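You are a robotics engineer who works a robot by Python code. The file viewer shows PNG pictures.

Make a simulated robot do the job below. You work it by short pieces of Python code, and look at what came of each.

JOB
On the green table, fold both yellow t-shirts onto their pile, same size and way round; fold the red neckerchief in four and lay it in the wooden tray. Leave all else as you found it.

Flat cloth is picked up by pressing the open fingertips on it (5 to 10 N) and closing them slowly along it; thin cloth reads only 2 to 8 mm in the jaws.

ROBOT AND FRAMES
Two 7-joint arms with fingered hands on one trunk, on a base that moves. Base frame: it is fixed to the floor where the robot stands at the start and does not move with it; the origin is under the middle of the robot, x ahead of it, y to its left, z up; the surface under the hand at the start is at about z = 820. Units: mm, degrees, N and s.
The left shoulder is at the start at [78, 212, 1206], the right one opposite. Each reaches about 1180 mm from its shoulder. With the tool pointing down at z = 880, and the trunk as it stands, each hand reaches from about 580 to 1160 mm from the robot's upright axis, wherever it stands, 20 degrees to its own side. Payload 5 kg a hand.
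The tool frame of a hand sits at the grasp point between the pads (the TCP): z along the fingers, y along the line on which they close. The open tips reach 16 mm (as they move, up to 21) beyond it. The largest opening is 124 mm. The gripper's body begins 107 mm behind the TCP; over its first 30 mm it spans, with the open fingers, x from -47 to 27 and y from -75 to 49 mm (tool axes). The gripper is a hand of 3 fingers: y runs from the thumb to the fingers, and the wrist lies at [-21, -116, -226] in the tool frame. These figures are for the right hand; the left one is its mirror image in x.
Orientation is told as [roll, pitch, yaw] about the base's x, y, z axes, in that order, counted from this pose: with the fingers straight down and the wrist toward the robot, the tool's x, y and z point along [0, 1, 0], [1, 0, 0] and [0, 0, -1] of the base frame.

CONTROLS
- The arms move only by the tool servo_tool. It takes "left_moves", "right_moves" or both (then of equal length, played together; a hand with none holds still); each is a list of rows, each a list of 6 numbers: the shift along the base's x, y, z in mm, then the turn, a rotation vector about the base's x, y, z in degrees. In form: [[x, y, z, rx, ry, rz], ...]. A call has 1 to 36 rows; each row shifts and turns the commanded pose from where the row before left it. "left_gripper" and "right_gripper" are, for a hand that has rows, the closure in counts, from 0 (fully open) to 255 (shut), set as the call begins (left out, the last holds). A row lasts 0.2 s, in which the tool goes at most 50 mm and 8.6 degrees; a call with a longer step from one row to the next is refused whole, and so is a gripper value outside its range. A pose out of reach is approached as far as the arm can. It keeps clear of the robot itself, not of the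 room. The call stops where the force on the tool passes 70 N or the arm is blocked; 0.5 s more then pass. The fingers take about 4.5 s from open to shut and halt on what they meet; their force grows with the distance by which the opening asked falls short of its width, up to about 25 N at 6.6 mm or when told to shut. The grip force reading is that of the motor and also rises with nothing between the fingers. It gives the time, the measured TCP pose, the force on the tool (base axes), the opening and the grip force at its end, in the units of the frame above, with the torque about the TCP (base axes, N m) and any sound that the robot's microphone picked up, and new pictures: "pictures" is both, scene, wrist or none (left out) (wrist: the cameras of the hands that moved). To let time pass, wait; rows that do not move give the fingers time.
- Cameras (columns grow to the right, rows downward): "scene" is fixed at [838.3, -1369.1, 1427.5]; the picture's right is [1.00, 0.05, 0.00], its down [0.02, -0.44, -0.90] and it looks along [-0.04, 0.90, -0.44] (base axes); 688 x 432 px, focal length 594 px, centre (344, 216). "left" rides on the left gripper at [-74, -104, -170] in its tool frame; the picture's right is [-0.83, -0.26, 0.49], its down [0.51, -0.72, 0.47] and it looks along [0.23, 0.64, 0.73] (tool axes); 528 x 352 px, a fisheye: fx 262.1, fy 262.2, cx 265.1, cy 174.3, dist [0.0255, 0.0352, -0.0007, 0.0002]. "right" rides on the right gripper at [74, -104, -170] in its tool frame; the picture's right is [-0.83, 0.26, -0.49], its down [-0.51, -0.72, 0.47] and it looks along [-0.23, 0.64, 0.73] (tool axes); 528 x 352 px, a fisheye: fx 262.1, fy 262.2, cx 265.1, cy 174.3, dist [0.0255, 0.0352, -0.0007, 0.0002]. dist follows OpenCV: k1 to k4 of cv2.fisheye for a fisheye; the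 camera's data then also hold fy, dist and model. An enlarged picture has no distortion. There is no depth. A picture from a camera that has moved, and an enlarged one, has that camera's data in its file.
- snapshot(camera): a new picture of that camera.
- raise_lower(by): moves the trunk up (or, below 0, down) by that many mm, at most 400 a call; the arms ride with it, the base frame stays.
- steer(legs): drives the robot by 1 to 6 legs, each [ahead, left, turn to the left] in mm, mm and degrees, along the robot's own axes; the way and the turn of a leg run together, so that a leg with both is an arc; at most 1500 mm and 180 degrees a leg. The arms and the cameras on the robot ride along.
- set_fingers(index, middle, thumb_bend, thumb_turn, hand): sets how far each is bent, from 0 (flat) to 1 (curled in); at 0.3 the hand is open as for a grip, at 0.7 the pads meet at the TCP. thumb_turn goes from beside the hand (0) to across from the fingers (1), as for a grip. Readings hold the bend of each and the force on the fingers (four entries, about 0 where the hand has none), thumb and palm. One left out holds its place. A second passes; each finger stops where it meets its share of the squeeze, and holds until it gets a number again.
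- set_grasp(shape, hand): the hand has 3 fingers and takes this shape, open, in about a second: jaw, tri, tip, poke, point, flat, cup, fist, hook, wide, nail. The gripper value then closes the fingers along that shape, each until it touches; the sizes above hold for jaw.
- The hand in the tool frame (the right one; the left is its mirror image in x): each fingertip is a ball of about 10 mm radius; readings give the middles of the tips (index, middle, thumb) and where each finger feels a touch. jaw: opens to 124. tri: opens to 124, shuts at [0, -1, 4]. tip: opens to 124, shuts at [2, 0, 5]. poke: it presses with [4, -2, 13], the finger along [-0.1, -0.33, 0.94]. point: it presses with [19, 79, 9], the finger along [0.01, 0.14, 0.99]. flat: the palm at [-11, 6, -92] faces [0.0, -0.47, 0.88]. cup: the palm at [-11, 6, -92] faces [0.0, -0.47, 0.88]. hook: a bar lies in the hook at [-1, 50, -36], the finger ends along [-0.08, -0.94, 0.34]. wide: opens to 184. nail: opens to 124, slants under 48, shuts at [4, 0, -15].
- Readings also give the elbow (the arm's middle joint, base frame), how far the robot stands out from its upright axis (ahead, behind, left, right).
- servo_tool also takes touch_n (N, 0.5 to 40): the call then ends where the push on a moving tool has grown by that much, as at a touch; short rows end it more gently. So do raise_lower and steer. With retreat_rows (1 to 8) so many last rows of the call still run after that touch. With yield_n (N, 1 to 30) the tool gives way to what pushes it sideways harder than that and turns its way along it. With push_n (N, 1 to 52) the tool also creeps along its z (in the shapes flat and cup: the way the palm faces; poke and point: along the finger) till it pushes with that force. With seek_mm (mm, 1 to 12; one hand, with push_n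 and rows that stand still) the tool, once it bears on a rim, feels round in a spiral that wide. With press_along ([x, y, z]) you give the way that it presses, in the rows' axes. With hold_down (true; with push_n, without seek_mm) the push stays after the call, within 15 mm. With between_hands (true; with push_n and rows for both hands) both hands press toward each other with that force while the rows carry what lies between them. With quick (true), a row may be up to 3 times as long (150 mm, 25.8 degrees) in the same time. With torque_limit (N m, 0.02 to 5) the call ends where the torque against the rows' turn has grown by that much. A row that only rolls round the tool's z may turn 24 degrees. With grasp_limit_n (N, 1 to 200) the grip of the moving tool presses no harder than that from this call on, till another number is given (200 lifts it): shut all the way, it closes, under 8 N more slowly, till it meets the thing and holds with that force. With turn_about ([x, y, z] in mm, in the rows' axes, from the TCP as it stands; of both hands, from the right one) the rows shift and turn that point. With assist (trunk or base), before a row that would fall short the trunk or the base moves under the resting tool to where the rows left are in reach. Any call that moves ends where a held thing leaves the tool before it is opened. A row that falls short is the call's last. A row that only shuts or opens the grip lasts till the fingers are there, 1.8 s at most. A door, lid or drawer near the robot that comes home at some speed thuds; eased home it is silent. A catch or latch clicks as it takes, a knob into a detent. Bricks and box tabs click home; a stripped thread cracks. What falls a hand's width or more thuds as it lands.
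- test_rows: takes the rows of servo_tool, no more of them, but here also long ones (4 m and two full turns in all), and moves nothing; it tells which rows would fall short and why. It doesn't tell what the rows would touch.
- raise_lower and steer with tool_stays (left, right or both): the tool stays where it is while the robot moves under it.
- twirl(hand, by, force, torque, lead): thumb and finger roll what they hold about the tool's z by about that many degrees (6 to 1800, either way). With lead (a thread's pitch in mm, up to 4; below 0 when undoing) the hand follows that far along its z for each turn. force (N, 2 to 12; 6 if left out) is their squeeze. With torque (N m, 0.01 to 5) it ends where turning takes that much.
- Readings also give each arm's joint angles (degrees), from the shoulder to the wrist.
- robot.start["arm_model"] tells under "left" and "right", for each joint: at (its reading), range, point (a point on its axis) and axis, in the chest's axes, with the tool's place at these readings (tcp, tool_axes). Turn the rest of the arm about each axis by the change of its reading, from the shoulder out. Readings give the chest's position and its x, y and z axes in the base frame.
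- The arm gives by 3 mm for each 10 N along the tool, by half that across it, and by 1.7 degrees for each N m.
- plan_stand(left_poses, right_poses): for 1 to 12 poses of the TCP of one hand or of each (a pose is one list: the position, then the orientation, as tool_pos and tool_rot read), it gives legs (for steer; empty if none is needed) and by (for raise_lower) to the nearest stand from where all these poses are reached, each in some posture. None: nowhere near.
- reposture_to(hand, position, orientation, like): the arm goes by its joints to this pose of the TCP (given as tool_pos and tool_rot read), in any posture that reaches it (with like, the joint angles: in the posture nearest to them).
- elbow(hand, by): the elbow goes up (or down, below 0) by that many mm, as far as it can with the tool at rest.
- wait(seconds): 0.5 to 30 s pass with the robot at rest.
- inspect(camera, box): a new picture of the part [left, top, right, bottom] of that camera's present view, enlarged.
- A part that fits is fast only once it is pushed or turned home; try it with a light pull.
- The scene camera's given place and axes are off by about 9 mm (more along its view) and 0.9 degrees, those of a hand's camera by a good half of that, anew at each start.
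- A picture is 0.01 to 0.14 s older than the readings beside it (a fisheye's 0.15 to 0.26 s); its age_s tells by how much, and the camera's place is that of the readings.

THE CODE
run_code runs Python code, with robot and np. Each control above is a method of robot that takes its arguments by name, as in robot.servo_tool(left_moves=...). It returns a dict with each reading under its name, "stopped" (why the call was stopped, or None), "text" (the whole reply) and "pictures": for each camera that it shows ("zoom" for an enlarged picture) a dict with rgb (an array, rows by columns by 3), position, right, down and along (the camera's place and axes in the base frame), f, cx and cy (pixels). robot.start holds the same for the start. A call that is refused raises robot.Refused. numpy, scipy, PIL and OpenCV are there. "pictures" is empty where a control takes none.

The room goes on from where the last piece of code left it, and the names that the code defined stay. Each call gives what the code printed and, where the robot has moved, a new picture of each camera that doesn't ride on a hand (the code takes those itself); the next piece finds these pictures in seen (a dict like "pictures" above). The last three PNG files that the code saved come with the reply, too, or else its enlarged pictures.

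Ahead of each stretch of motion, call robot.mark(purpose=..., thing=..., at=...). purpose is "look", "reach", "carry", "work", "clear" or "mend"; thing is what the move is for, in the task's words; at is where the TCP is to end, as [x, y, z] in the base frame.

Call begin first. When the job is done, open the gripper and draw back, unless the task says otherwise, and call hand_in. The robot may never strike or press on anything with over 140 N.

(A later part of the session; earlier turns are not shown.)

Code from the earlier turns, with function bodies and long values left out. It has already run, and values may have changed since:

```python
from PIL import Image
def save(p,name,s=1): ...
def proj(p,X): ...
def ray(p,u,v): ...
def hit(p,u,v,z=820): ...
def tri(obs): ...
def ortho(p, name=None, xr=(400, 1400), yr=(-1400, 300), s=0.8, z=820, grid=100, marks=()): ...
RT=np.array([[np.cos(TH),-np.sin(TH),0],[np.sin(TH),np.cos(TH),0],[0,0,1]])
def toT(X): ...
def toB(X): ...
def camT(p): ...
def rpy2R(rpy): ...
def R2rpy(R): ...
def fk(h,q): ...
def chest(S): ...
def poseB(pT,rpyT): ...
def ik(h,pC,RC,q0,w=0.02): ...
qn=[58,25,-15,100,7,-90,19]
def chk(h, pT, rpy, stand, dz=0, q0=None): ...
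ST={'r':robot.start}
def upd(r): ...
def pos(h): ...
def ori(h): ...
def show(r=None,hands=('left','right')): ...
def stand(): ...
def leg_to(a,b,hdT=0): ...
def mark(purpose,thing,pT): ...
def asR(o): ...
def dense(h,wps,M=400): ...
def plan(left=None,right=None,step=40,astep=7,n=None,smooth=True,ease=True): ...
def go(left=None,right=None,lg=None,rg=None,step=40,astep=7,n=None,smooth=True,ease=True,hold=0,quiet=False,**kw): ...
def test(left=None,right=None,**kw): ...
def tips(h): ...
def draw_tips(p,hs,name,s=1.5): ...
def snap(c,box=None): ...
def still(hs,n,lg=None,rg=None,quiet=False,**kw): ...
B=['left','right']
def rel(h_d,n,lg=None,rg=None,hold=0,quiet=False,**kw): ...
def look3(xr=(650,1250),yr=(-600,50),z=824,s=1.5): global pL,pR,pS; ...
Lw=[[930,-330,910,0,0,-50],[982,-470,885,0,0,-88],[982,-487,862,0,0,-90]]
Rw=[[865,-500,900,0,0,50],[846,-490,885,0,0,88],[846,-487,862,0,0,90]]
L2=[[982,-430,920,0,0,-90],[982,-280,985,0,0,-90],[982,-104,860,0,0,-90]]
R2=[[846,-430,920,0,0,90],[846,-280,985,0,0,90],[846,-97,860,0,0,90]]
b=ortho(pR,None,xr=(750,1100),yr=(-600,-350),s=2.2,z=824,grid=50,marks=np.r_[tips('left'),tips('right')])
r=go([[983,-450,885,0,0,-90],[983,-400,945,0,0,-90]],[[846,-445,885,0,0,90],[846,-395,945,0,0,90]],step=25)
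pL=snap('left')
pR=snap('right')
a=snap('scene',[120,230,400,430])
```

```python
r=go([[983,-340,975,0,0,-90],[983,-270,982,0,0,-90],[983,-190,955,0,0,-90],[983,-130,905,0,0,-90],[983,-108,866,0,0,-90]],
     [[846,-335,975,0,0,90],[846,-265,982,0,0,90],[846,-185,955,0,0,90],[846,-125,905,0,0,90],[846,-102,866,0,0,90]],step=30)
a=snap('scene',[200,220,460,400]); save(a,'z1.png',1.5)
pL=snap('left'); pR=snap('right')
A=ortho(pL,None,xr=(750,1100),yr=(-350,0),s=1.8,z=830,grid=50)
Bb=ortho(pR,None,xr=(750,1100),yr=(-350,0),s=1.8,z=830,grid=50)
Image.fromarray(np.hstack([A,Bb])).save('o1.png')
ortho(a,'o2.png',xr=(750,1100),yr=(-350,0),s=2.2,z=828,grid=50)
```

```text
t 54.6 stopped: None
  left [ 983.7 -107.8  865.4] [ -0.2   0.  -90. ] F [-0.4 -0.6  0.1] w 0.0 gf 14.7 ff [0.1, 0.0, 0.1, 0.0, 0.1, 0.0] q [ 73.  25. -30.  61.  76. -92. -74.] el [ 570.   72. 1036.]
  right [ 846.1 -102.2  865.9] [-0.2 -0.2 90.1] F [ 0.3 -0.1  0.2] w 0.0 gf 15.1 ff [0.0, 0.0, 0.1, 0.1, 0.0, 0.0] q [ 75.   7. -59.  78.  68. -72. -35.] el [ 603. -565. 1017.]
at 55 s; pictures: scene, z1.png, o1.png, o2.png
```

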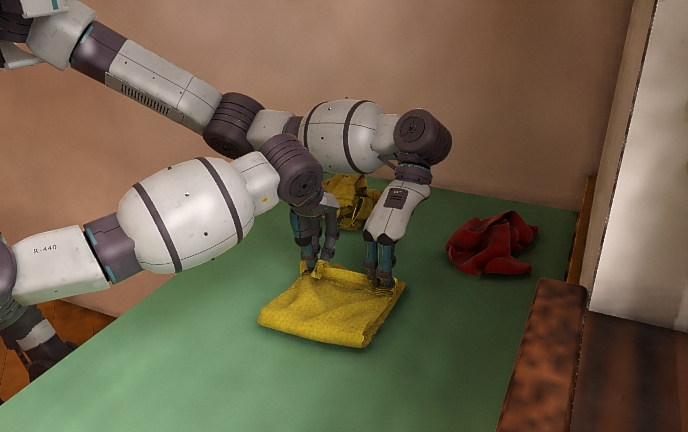

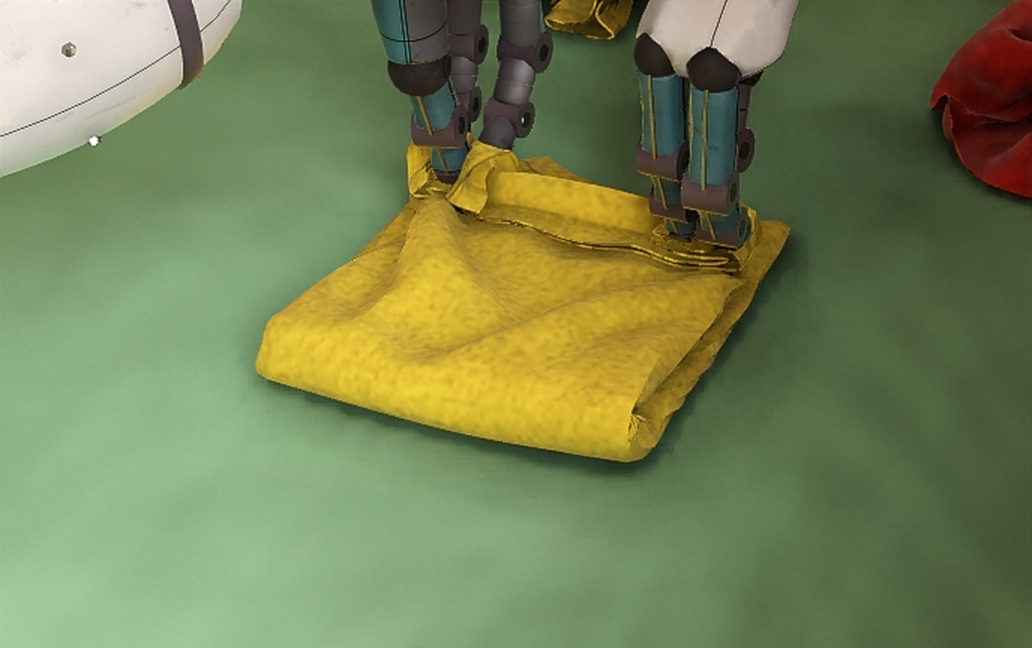

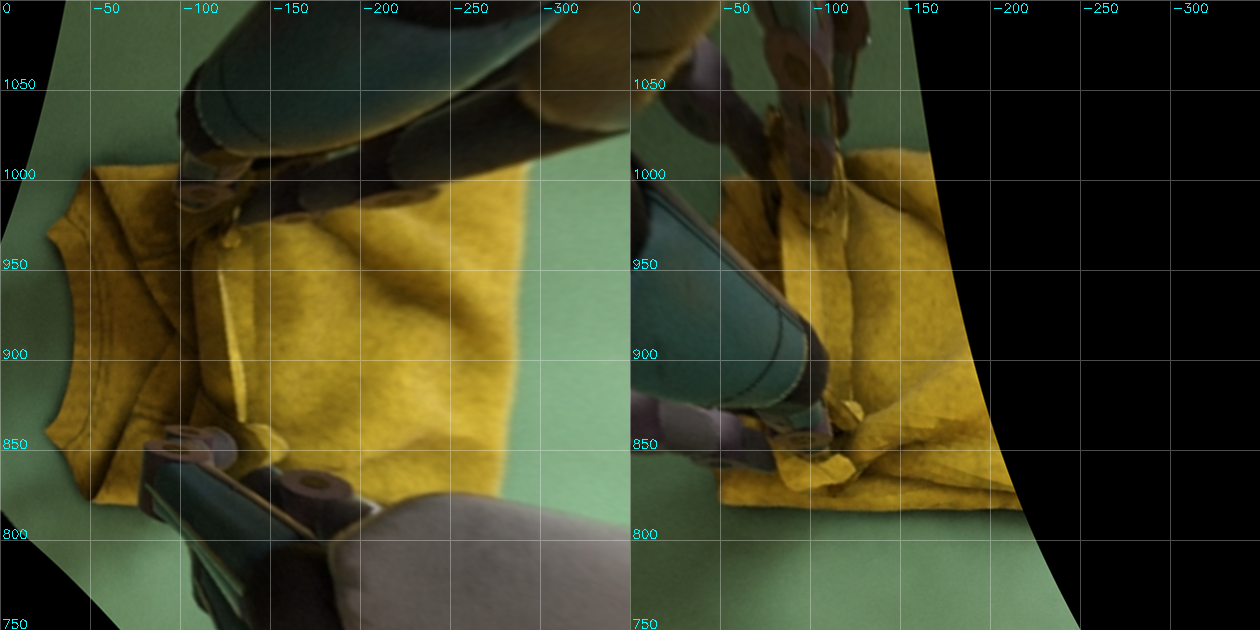

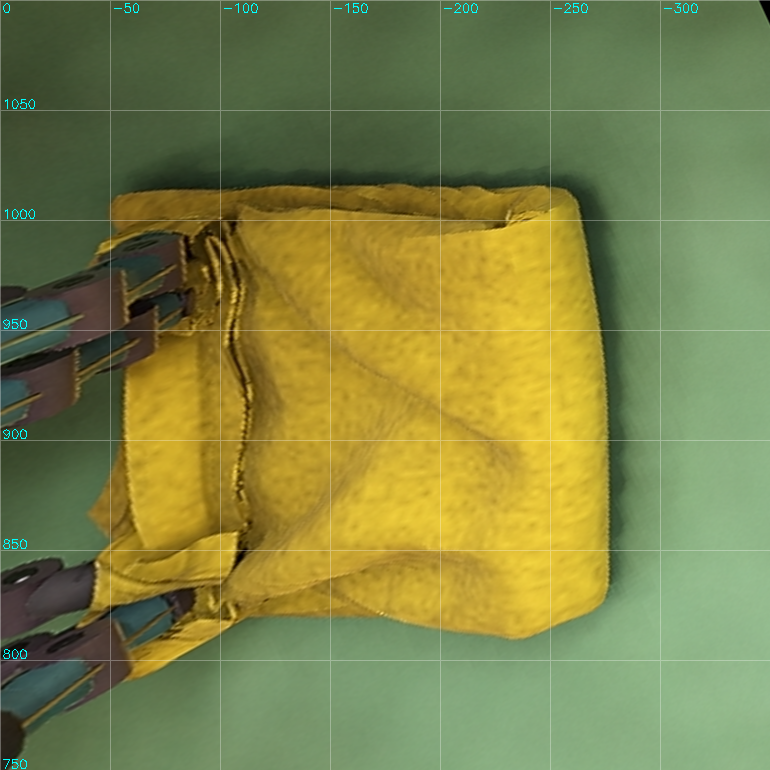

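```python
go([[983,-99,858,0,0,-90]],[[846,-95,857,0,0,90]],step=6,quiet=True)
mark('clear','flat yellow t-shirt: hem',[983,0,895])
r=go([[983,-74,857,0,0,-90],[983,-25,855,0,0,-90],[983,0,895,0,0,-90]],[[846,-73,856,0,0,90],[846,-22,853,0,0,90],[846,0,895,0,0,90]],step=8,lg=160,rg=170)
a=snap('scene',[200,220,460,400]); save(a,'z1.png',1.5)
pL=snap('left'); pR=snap('right'); save(pL,'z2.png',2)
ortho(a,'o2.png',xr=(750,1100),yr=(-350,0),s=2.2,z=828,grid=50)
```

```text
t 60.0 stopped: None
  left [9.835e+02 3.000e-01 8.938e+02] [ -0.2   0.  -90. ] F [-0.2 -0.1 -0.1] w 46.4 gf 0.1 ff [0.1, 0.0, 0.1, 0.0, 0.0, 0.0] q [ 76.  31. -28.  56.  78. -97. -81.] el [ 566.  114. 1065.]
  right [8.461e+02 2.000e-01 8.941e+02] [ 0.   0.5 90. ] F [ 0.1 -0.1  0. ] w 41.9 gf 0.1 ff [0.0, 0.0, 0.0, 0.0, 0.1, 0.0] q [ 86.  -1. -71.  68.  76. -64. -30.] el [ 643. -494. 1089.]
at 60 s; pictures: scene, z1.png, z2.png, o2.png
```

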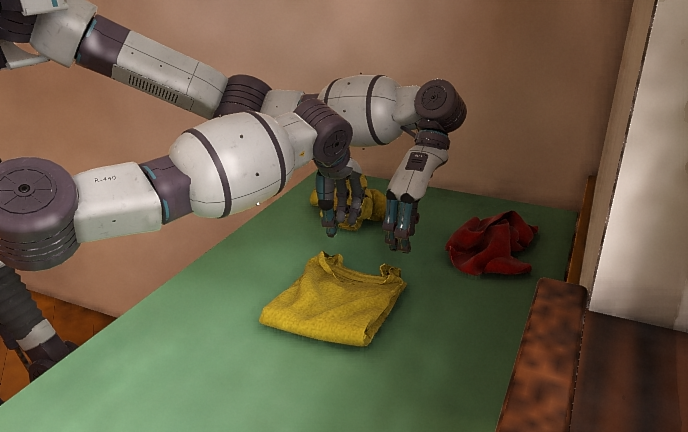

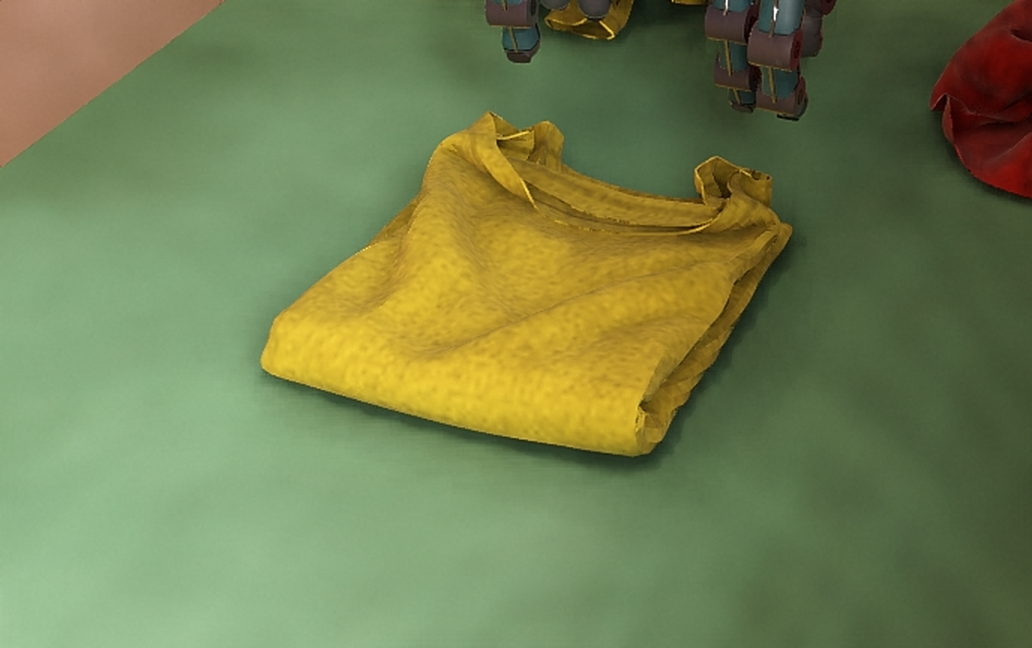

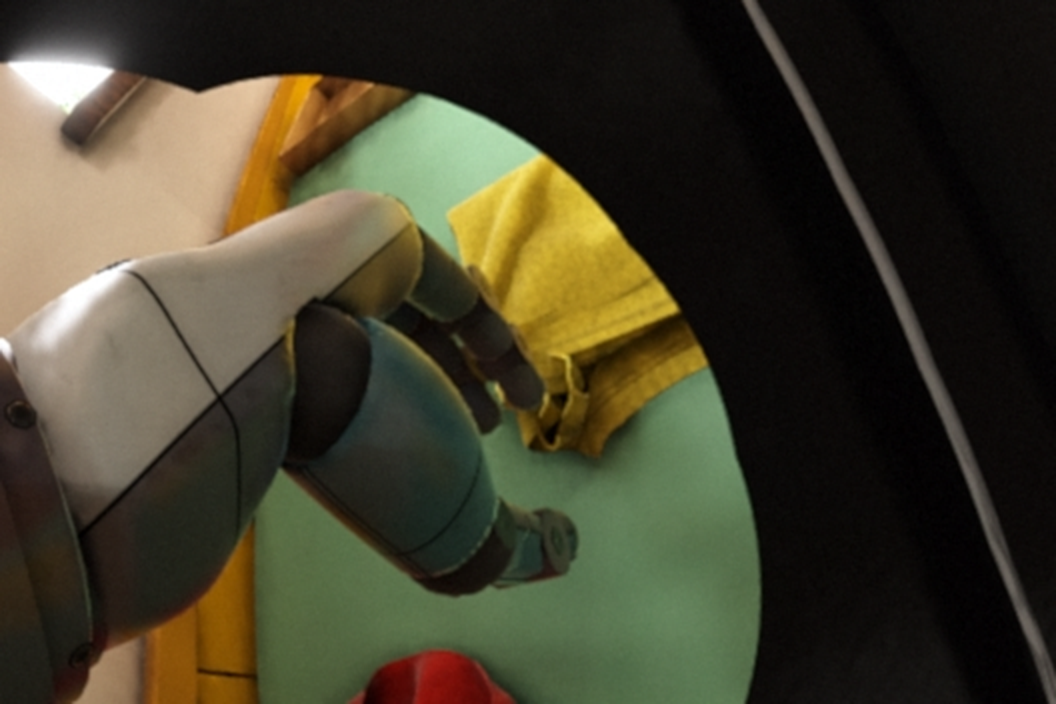

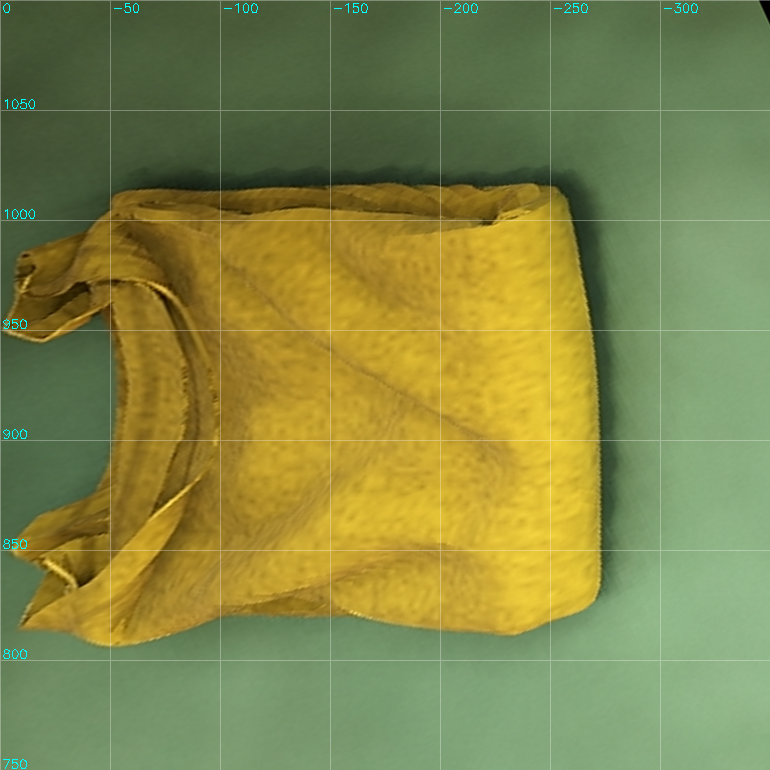

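```python
a=snap('scene',[300,235,415,310]); save(a,'z1.png',1.5)
pR=snap('right',[200,230,400,352]); save(pR,'z2.png',1.5)
pL=snap('left',[210,70,370,240]); save(pL,'z3.png',1.5)
```

```text
at 60 s; pictures: z1.png, z2.png, z3.png
```

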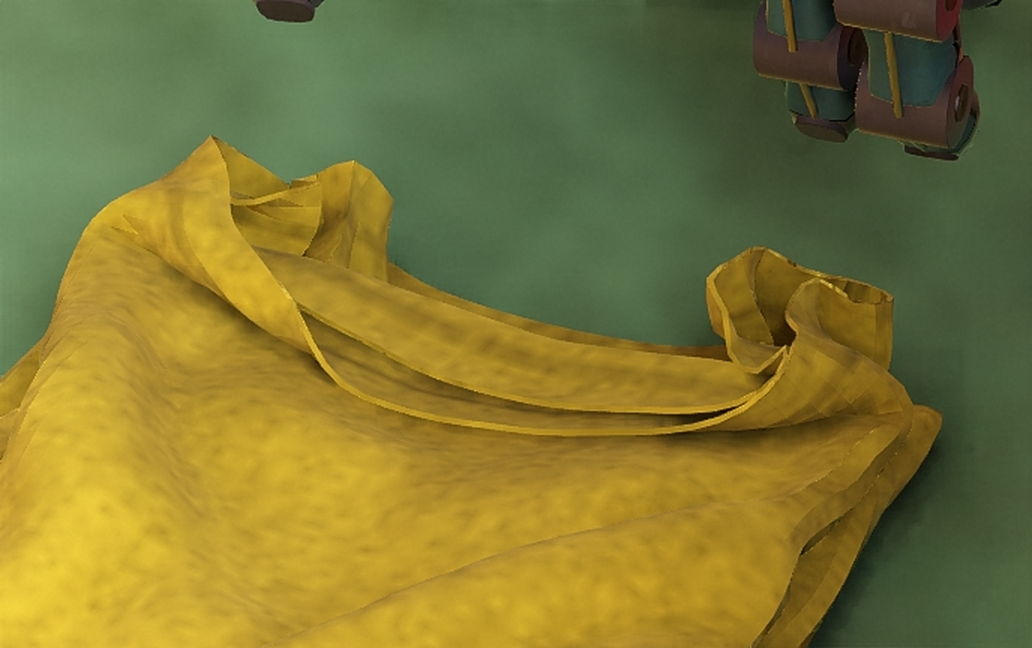

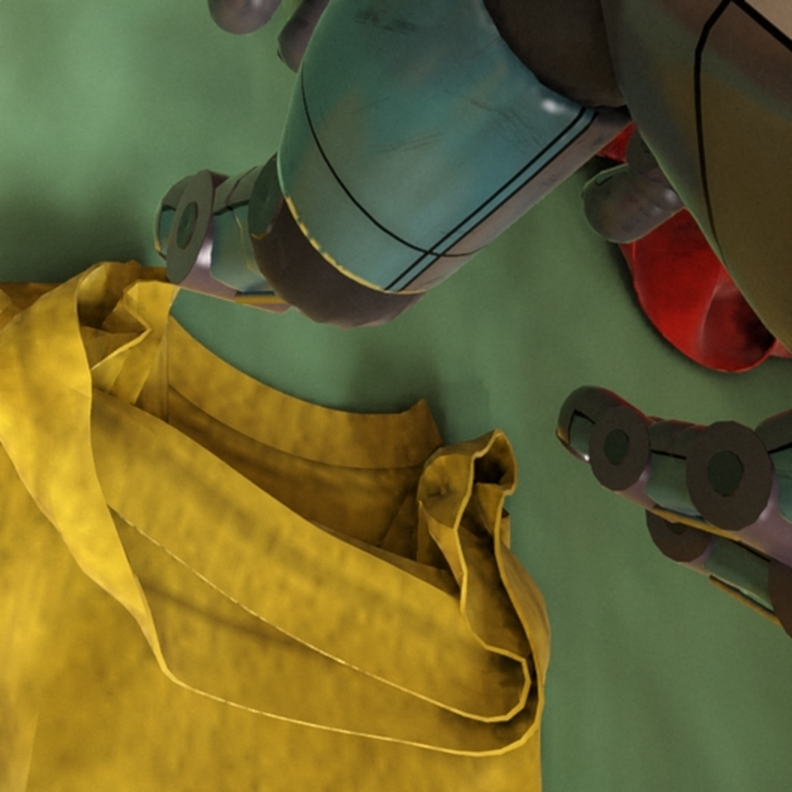

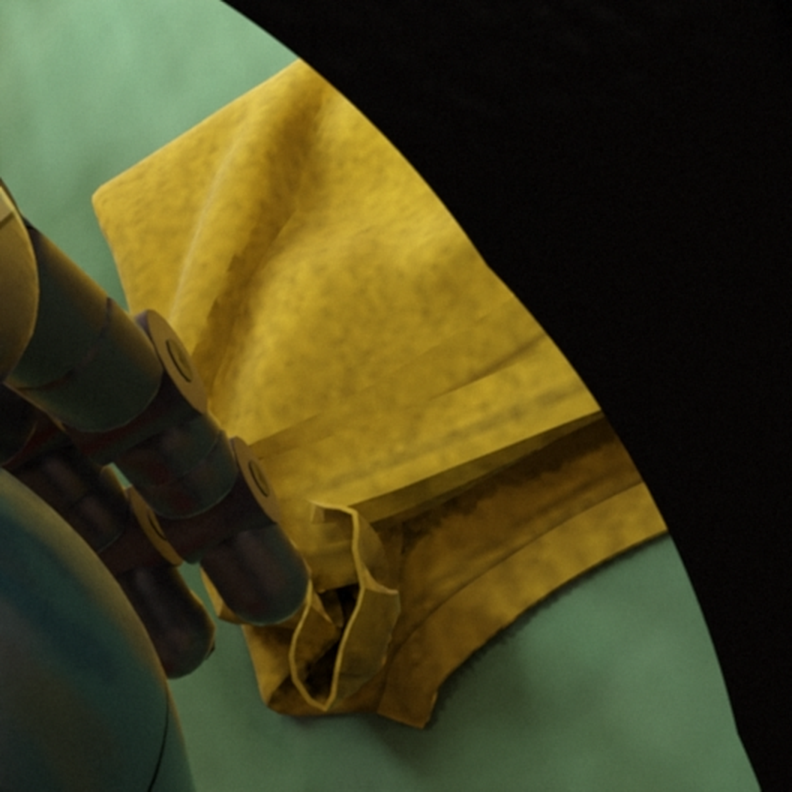

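```python
def chestT():
    r=ST['r']; return toT(r['chest position']),RT.T@np.array(r['chest axes']).T
def chk(h,pT,rpy,shift=(0,0,0),q0=None):
    c,R=chestT(); c=c+np.array(shift)
    q,ep,er=ik(h,R.T@(np.array(pT)-c),R.T@asR(rpy),ST['r'][h+'_joint angles'] if q0 is None else q0)
    pts=fk(h,q)[2]@R.T+c
    return q.round().tolist(),round(ep,1).item(),round(er,1).item(),pts[3].round().tolist()
for db in [0,-250,-400]:
    print(db)
    for p,o in [([860,-770,1100],[0,-20,-6]),([800,-765,1020],[0,-45,-6]),([680,-752,880],[0,-45,-6]),([680,-752,880],[0,0,-6]),([680,-752,880],[0,-60,-6])]:
        print('  ',p,o,chk('left',p,o,(0,db,0),q0=qn))
print(chk('left',[915,-150,1100],[0,0,-90]),chk('left',[915,-150,1100],[0,-20,-90]))
```

```text
0
   [860, -770, 1100] [0, -20, -6] ([85.0, -22.0, -64.0, 75.0, -2.0, -93.0, 63.0], 0.0, 0.0, [601.0, -325.0, 1108.0])
   [800, -765, 1020] [0, -45, -6] ([58.0, -20.0, -69.0, 86.0, -47.0, -79.0, 63.0], 0.0, 0.0, [477.0, -312.0, 943.0])
   [680, -752, 880] [0, -45, -6] ([46.0, -15.0, -80.0, 87.0, -58.0, -82.0, 74.0], 0.0, 0.0, [399.0, -272.0, 878.0])
   [680, -752, 880] [0, 0, -6] ([55.0, -22.0, -65.0, 85.0, -12.0, -100.0, 59.0], 0.0, 0.0, [455.0, -325.0, 935.0])
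   [680, -752, 880] [0, -60, -6] ([50.0, -13.0, -89.0, 82.0, -69.0, -85.0, 86.0], 0.0, 0.0, [424.0, -261.0, 886.0])
-250
   [860, -770, 1100] [0, -20, -6] ([64.0, -7.0, -43.0, 109.0, -12.0, -99.0, 35.0], 0.0, 0.0, [541.0, -452.0, 954.0])
   [800, -765, 1020] [0, -45, -6] ([48.0, 4.0, -58.0, 118.0, -40.0, -76.0, 50.0], 0.1, 0.0, [431.0, -365.0, 864.0])
   [680, -752, 880] [0, -45, -6] ([32.0, 11.0, -67.0, 119.0, -58.0, -71.0, 63.0], 0.0, 0.0, [304.0, -307.0, 823.0])
   [680, -752, 880] [0, 0, -6] ([40.0, -3.0, -50.0, 118.0, -14.0, -105.0, 39.0], 0.0, 0.0, [379.0, -414.0, 844.0])
   [680, -752, 880] [0, -60, -6] ([39.0, 16.0, -78.0, 113.0, -74.0, -74.0, 81.0], 0.0, 0.0, [352.0, -271.0, 841.0])
-400
   [860, -770, 1100] [0, -20, -6] ([60.0, 4.0, -33.0, 121.0, -3.0, -100.0, 29.0], 0.0, 0.0, [523.0, -499.0, 927.0])
   [800, -765, 1020] [0, -45, -6] ([35.0, 12.0, -40.0, 131.0, -31.0, -66.0, 39.0], 0.0, 0.0, [343.0, -436.0, 836.0])
   [680, -752, 880] [0, -45, -6] ([18.0, 23.0, -49.0, 131.0, -53.0, -57.0, 60.0], 0.0, 0.0, [201.0, -353.0, 838.0])
   [680, -752, 880] [0, 0, -6] ([35.0, 11.0, -39.0, 131.0, -4.0, -103.0, 34.0], 0.0, 0.0, [343.0, -449.0, 834.0])
   [680, -752, 880] [0, -60, -6] ([30.0, 32.0, -66.0, 125.0, -75.0, -65.0, 86.0], 0.0, 0.0, [277.0, -289.0, 872.0])
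([80.0, 29.0, -27.0, 84.0, 83.0, -105.0, -50.0], 0.0, 0.0, [588.0, 99.0, 1087.0]) ([73.0, 29.0, -18.0, 82.0, 95.0, -98.0, -54.0], 0.0, 0.0, [560.0, 107.0, 1049.0])
at 60 s; pictures: none, as the robot has not moved
```

```python
Lw=[[965,-120,920,0,2,-90],[916,-250,895,0,6,-90],[915,-257,868,0,6,-90]]
Rw=[[805,-300,960,0,0,80],[765,-600,1000,0,0,62],[760,-640,1000,0,0,60]]
test(Lw,Rw)
mark('reach','folded yellow t-shirt: folded edge',Lw[-1][:3])
go(Lw,Rw,step=42,lg=165)
print(tips('left'))
a=snap('scene',[240,250,420,380]); save(a,'z1.png',1.5)
pL=snap('left'); pR=snap('right',[0,0,260,200]); save(pR,'z2.png',1.5)
ortho(pL,'o1.png',xr=(750,1100),yr=(-350,0),s=2.2,z=834,grid=50,marks=tips('left'))
```

```text
every row is in reach
left fingertips at the last pose, as now bent (base frame): [[731.0, -608.0, 860.0], [753.0, -617.0, 860.0], [764.0, -549.0, 868.0]]
right fingertips at the last pose, as now bent (base frame): [[484.0, -853.0, 996.0], [498.0, -872.0, 996.0], [440.0, -897.0, 997.0]]
t 65.0 stopped: None
  left [ 914.7 -257.6  868.1] [  0.1   6.2 -89.8] F [ 0.3 -0.1  0. ] w 44.3 gf 0.1 ff [0.1, 0.0, 0.0, 0.0, 0.0, 0.0] q [ 68.  21. -37.  80.  67. -90. -54.] el [557.  35. 996.]
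  right [ 760.5 -640.  1000.4] [ 0.1 -0.1 59.9] F [ 0.2 -0.   0.1] w 41.9 gf 0.1 ff [0.0, 0.0, 0.0, 0.0, 0.0, 0.0] q [ 71.  73. -51. 115.  96. -60. -26.] el [ 348. -989. 1200.]
[[ 905.8 -288.8  860. ]
 [ 929.3 -288.6  859.6]
 [ 914.5 -224.1  866.9]]
at 65 s; pictures: scene, z1.png, z2.png, o1.png
```

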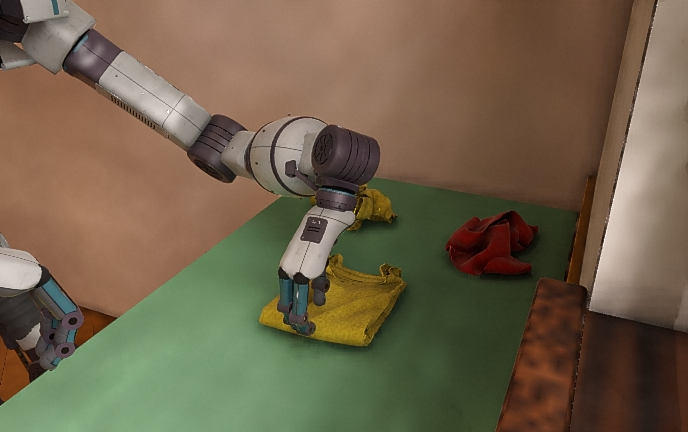

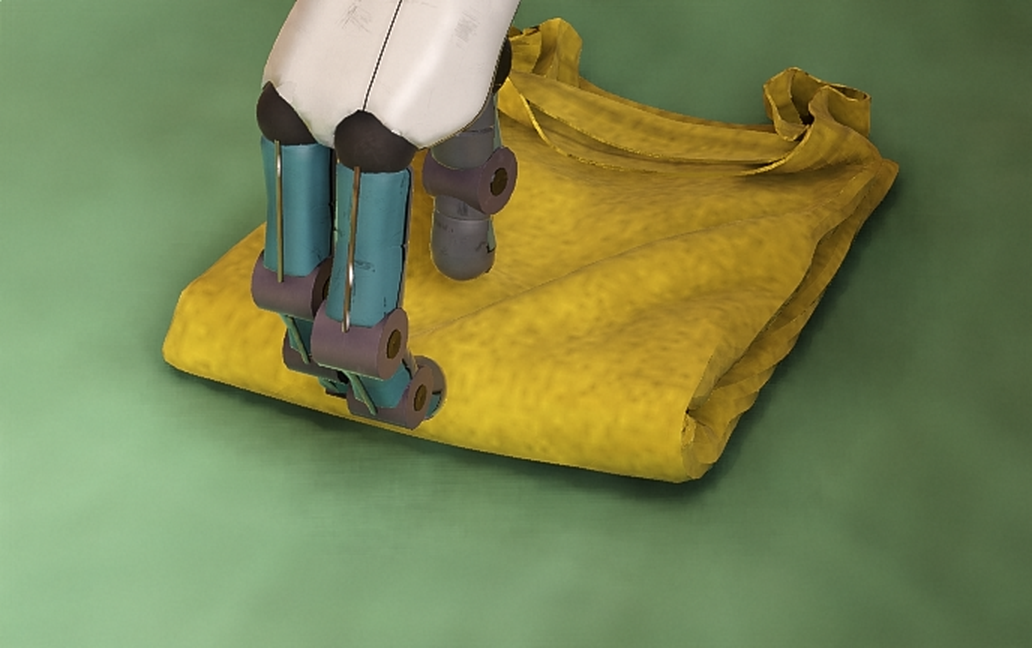

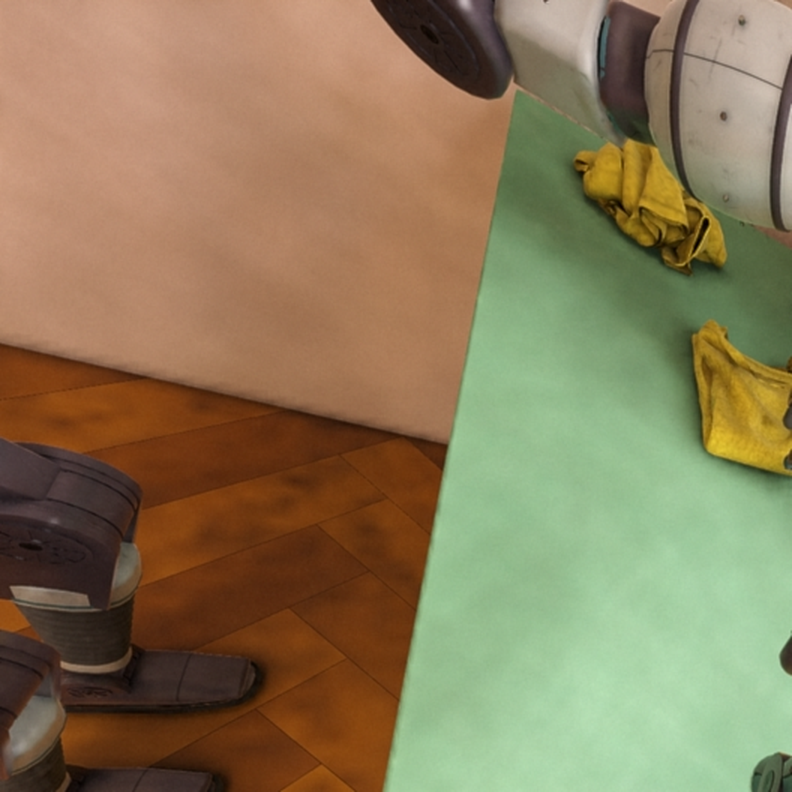

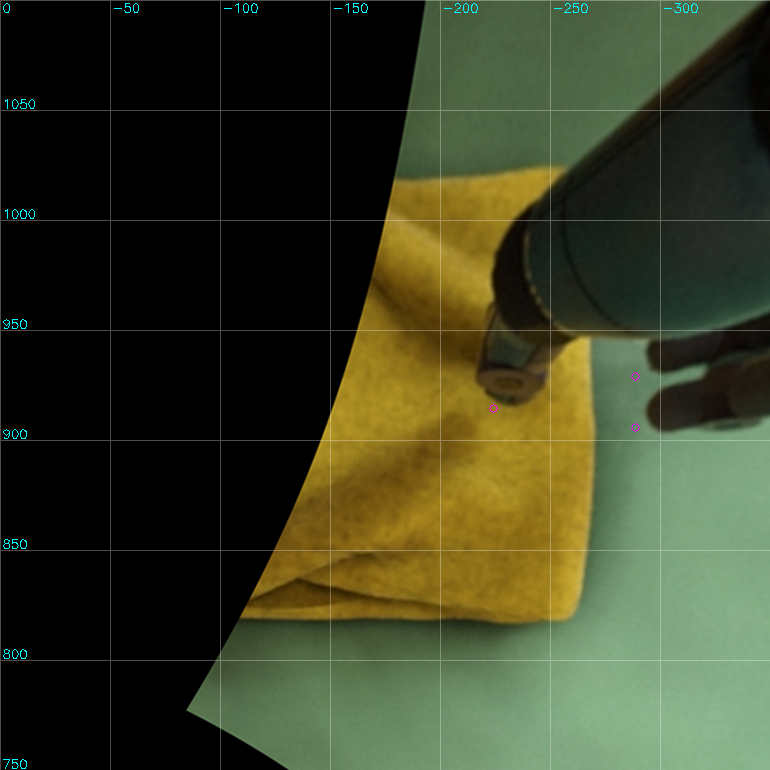

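```python
Lh=['left']
go([[917,-252,846,0,6,-90]],None,step=12,quiet=True)
r=still(Lh,6,push_n=7); print(tips('left'))
mark('work','folded yellow t-shirt: pinch folded edge',[917,-236,838])
r=rel({'left':[0,16,0]},7,lg=255,hold=4,push_n=6,grasp_limit_n=18)
print(r['left_fingertips'])
a=snap('scene',[240,250,420,380]); save(a,'z1.png',1.5)
pL=snap('left'); save(pL,'z2.png',2)
```

```text
t 67.5 stopped: None
  left [ 916.4 -250.7  836.4] [ -0.3   6.2 -90.4] F [ 0.4 -0.6  4.9] w 44.3 gf 0.0 ff [0.1, 0.0, 0.0, 0.0, 0.0, 0.0] q [ 67.  21. -37.  77.  67. -89. -58.] el [551.  34. 988.]
[[ 907.2 -281.8  828.3]
 [ 930.7 -281.8  827.8]
 [ 917.2 -217.8  836.5]]
t 70.3 stopped: None
  left [ 917.6 -234.2  838.4] [  0.    5.9 -90.4] F [0.3 0.1 5.8] w 0.0 gf 18.1 ff [0.0, 0.0, 0.0, 0.1, 0.1, 0.0] q [ 67.  22. -37.  78.  68. -89. -59.] el [546.  44. 989.]
[[-8.0, 5.9, 4.9], [16.1, 3.2, 5.3], [-0.9, -14.1, 3.3]]
at 70 s; pictures: scene, z1.png, z2.png
```

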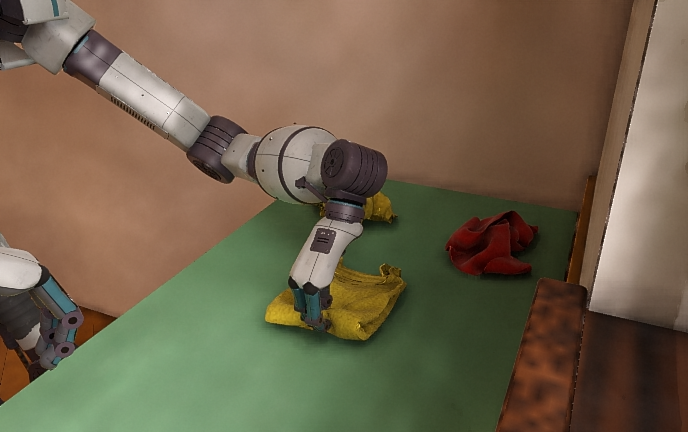

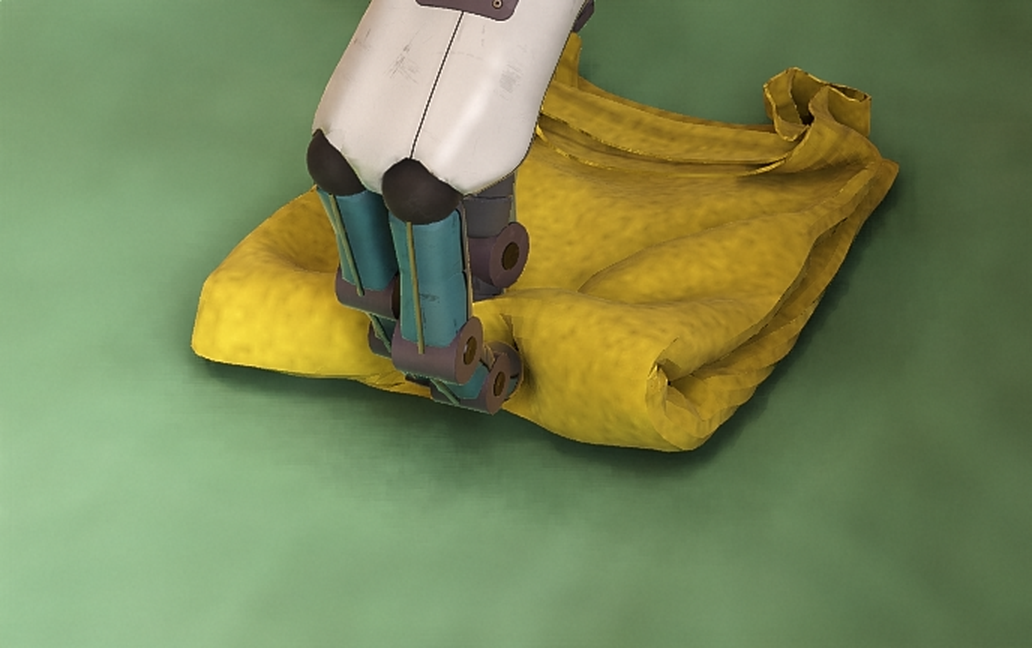

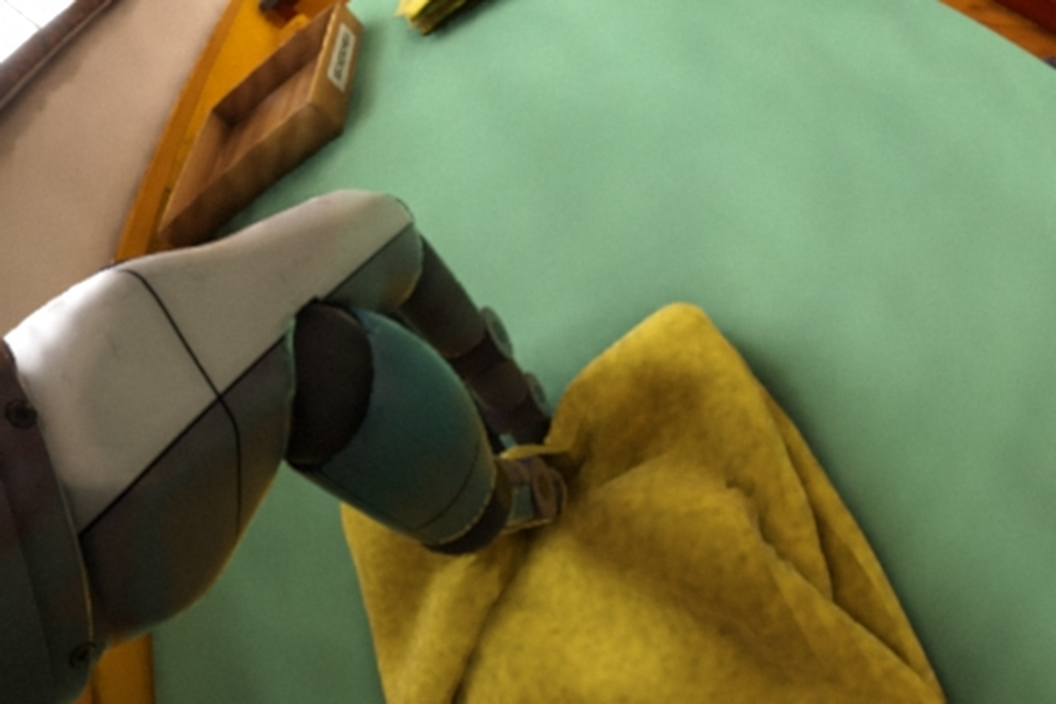

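```python
mark('carry','folded yellow t-shirt',[680,-752,880])
r=go([[917,-228,900,0,2,-90],[917,-190,980,0,-5,-90],[917,-150,1040,0,-10,-90]],None,step=25)
a=snap('scene',[220,130,450,350]); save(a,'z1.png',1.5)
pR=snap('right',[100,0,330,200]); save(pR,'z2.png',1.5)
```

```text
t 73.7 stopped: None
  left [ 917.1 -150.6 1037.7] [ -0.3  -9.9 -89.9] F [-0.5 -0.2 -1.1] w 0.0 gf 17.9 ff [0.0, 0.1, 0.0, 0.0, 0.0, 0.1] q [ 72.  28. -22.  82.  86. -99. -56.] el [ 557.  101. 1040.]
at 75 s; pictures: scene, z1.png, z2.png
```

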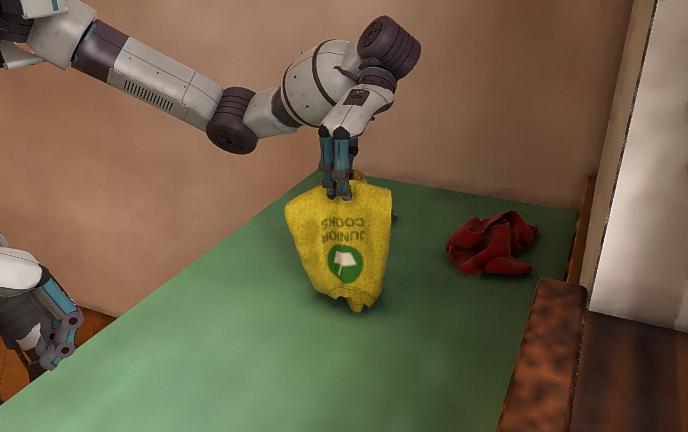

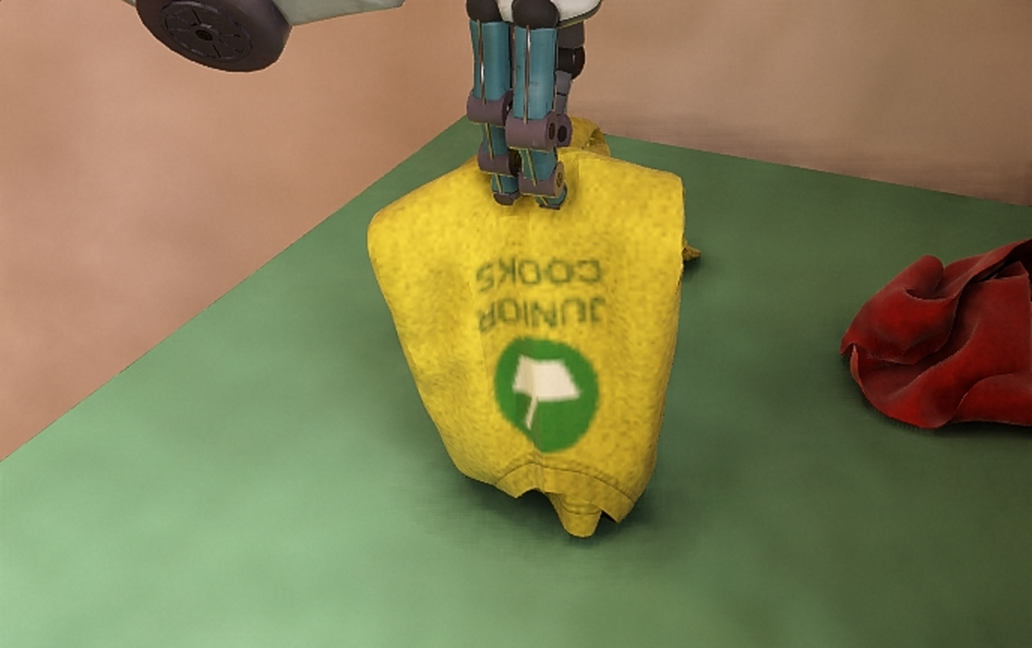

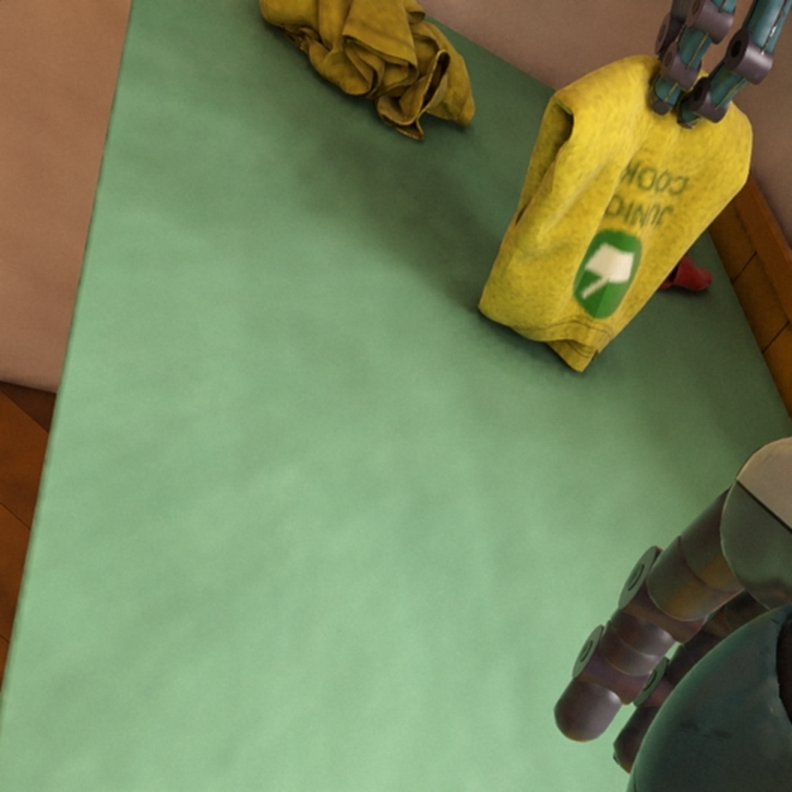

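```python
pL=snap('left',[200,0,528,60]); save(pL,'z1.png',1.8)
ortho(pL,'o1.png',xr=(-600,1300),yr=(-2600,-500),s=0.45,z=0,grid=200)
```

```text
at 75 s; pictures: z1.png, o1.png
```

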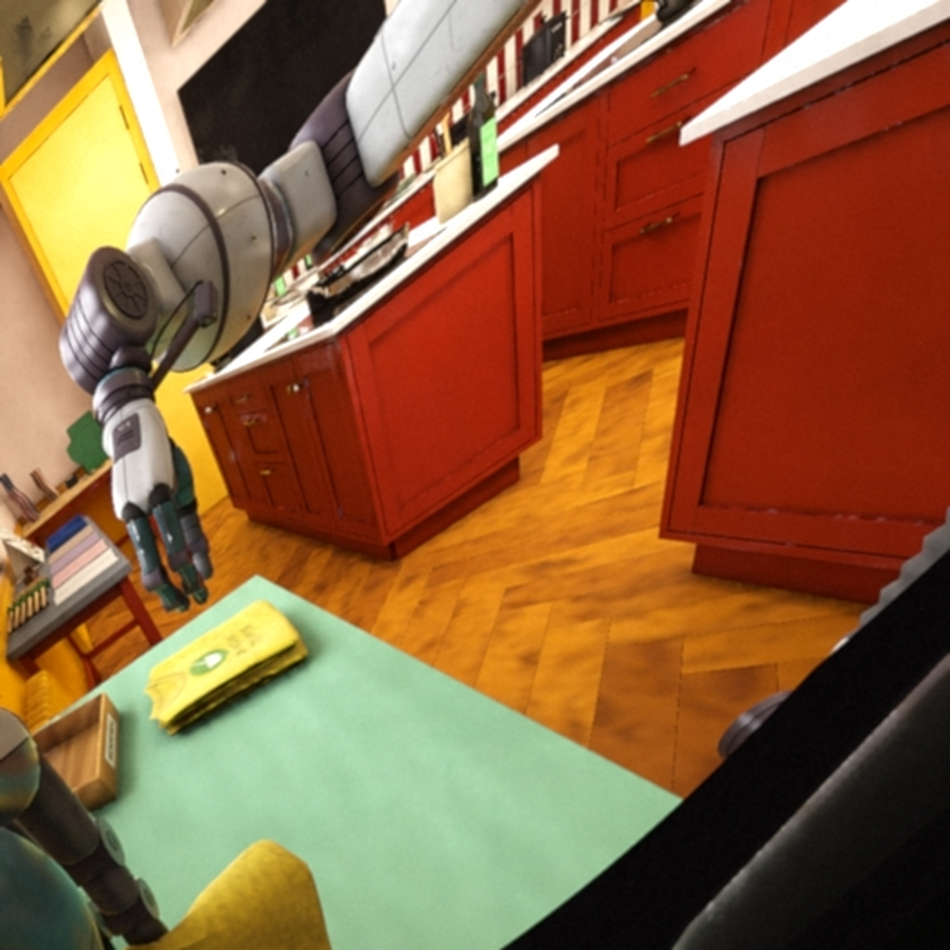

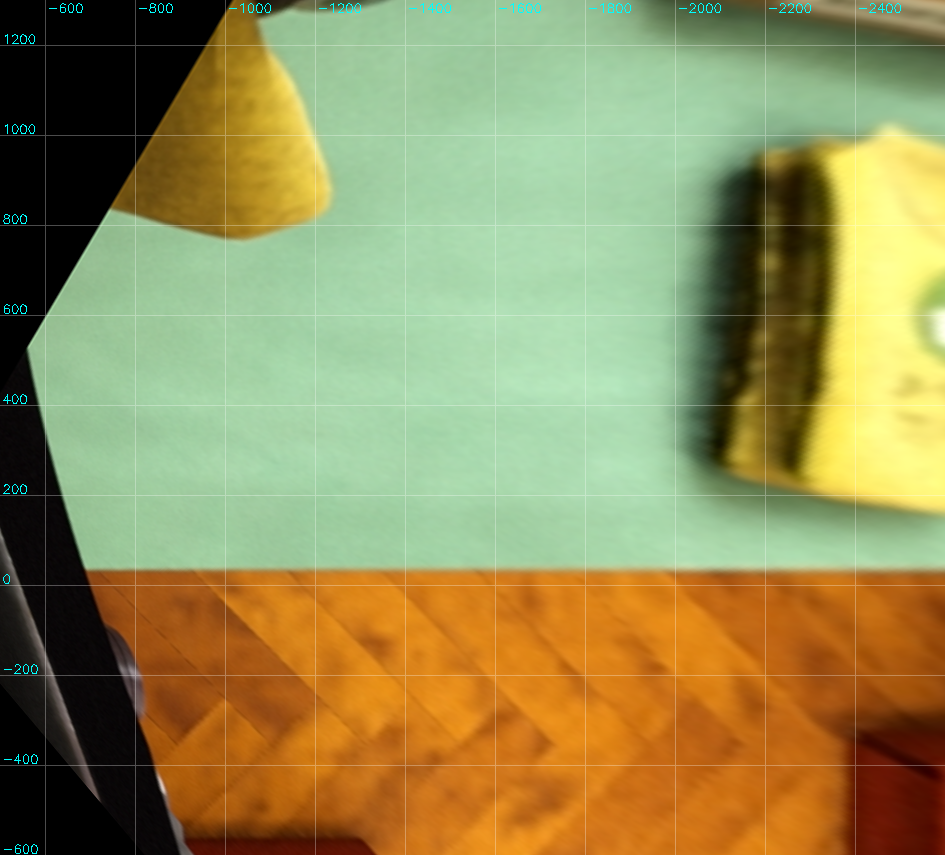

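```python
Lw=[[912,-190,1100,0,-14,-78],[880,-350,1122,0,-22,-35],[850,-470,1122,0,-28,-6]]
Rw=[[755,-670,1000,0,0,60],[745,-730,1000,0,0,60],[740,-770,1000,0,0,60]]
test(Lw,Rw)
go(Lw,Rw,step=30,astep=5.5)
r=upd(robot.steer(legs=[leg_to(154,-628)])); show(); print(stand())
pR=snap('right'); save(pR,'z1.png',2); pL=snap('left'); save(pL,'z2.png',2)
```

```text
every row is in reach
left fingertips at the last pose, as now bent (base frame): [[616.0, -765.0, 1120.0], [625.0, -743.0, 1119.0], [602.0, -750.0, 1111.0]]
right fingertips at the last pose, as now bent (base frame): [[416.0, -966.0, 995.0], [430.0, -985.0, 995.0], [372.0, -1011.0, 997.0]]
t 79.5 stopped: None
  left [ 850.4 -470.3 1121.7] [ -0.  -28.3  -6. ] F [-0.5 -0.1 -1.5] w 0.0 gf 17.7 ff [0.1, 0.0, 0.0, 0.0, 0.0, 0.1] q [ 71.   7. -52. 118.  -6. -98.  48.] el [583. -86. 990.]
  right [ 739.2 -769.7  999.9] [ 0.1 -0.1 59.9] F [-0.   0.1 -0.1] w 41.9 gf 0.0 ff [0.0, 0.0, 0.0, 0.0, 0.0, 0.1] q [ 65.  84. -48. 108. 110. -59. -46.] el [  277. -1013.  1252.]
t 83.3 stopped: None
  left [ 850.2 -770.3 1121.7] [  0.  -28.3  -5.8] F [-0.6  0.1 -1.1] w 0.0 gf 18.2 ff [0.0, 0.0, 0.0, 0.1, 0.0, 0.0] q [ 71.   7. -52. 118.  -6. -98.  48.] el [ 582. -387.  990.]
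  right [  739.9 -1070.5  1000.2] [ 0.1 -0.1 60. ] F [0.2 0.1 0.1] w 41.9 gf 0.1 ff [0.1, 0.0, 0.1, 0.0, 0.0, 0.0] q [ 65.  84. -48. 108. 110. -59. -46.] el [  279. -1314.  1252.]
[ 1.50276844e+02 -6.30085716e+02 -1.00000000e-01]
at 85 s; pictures: scene, z1.png, z2.png
```

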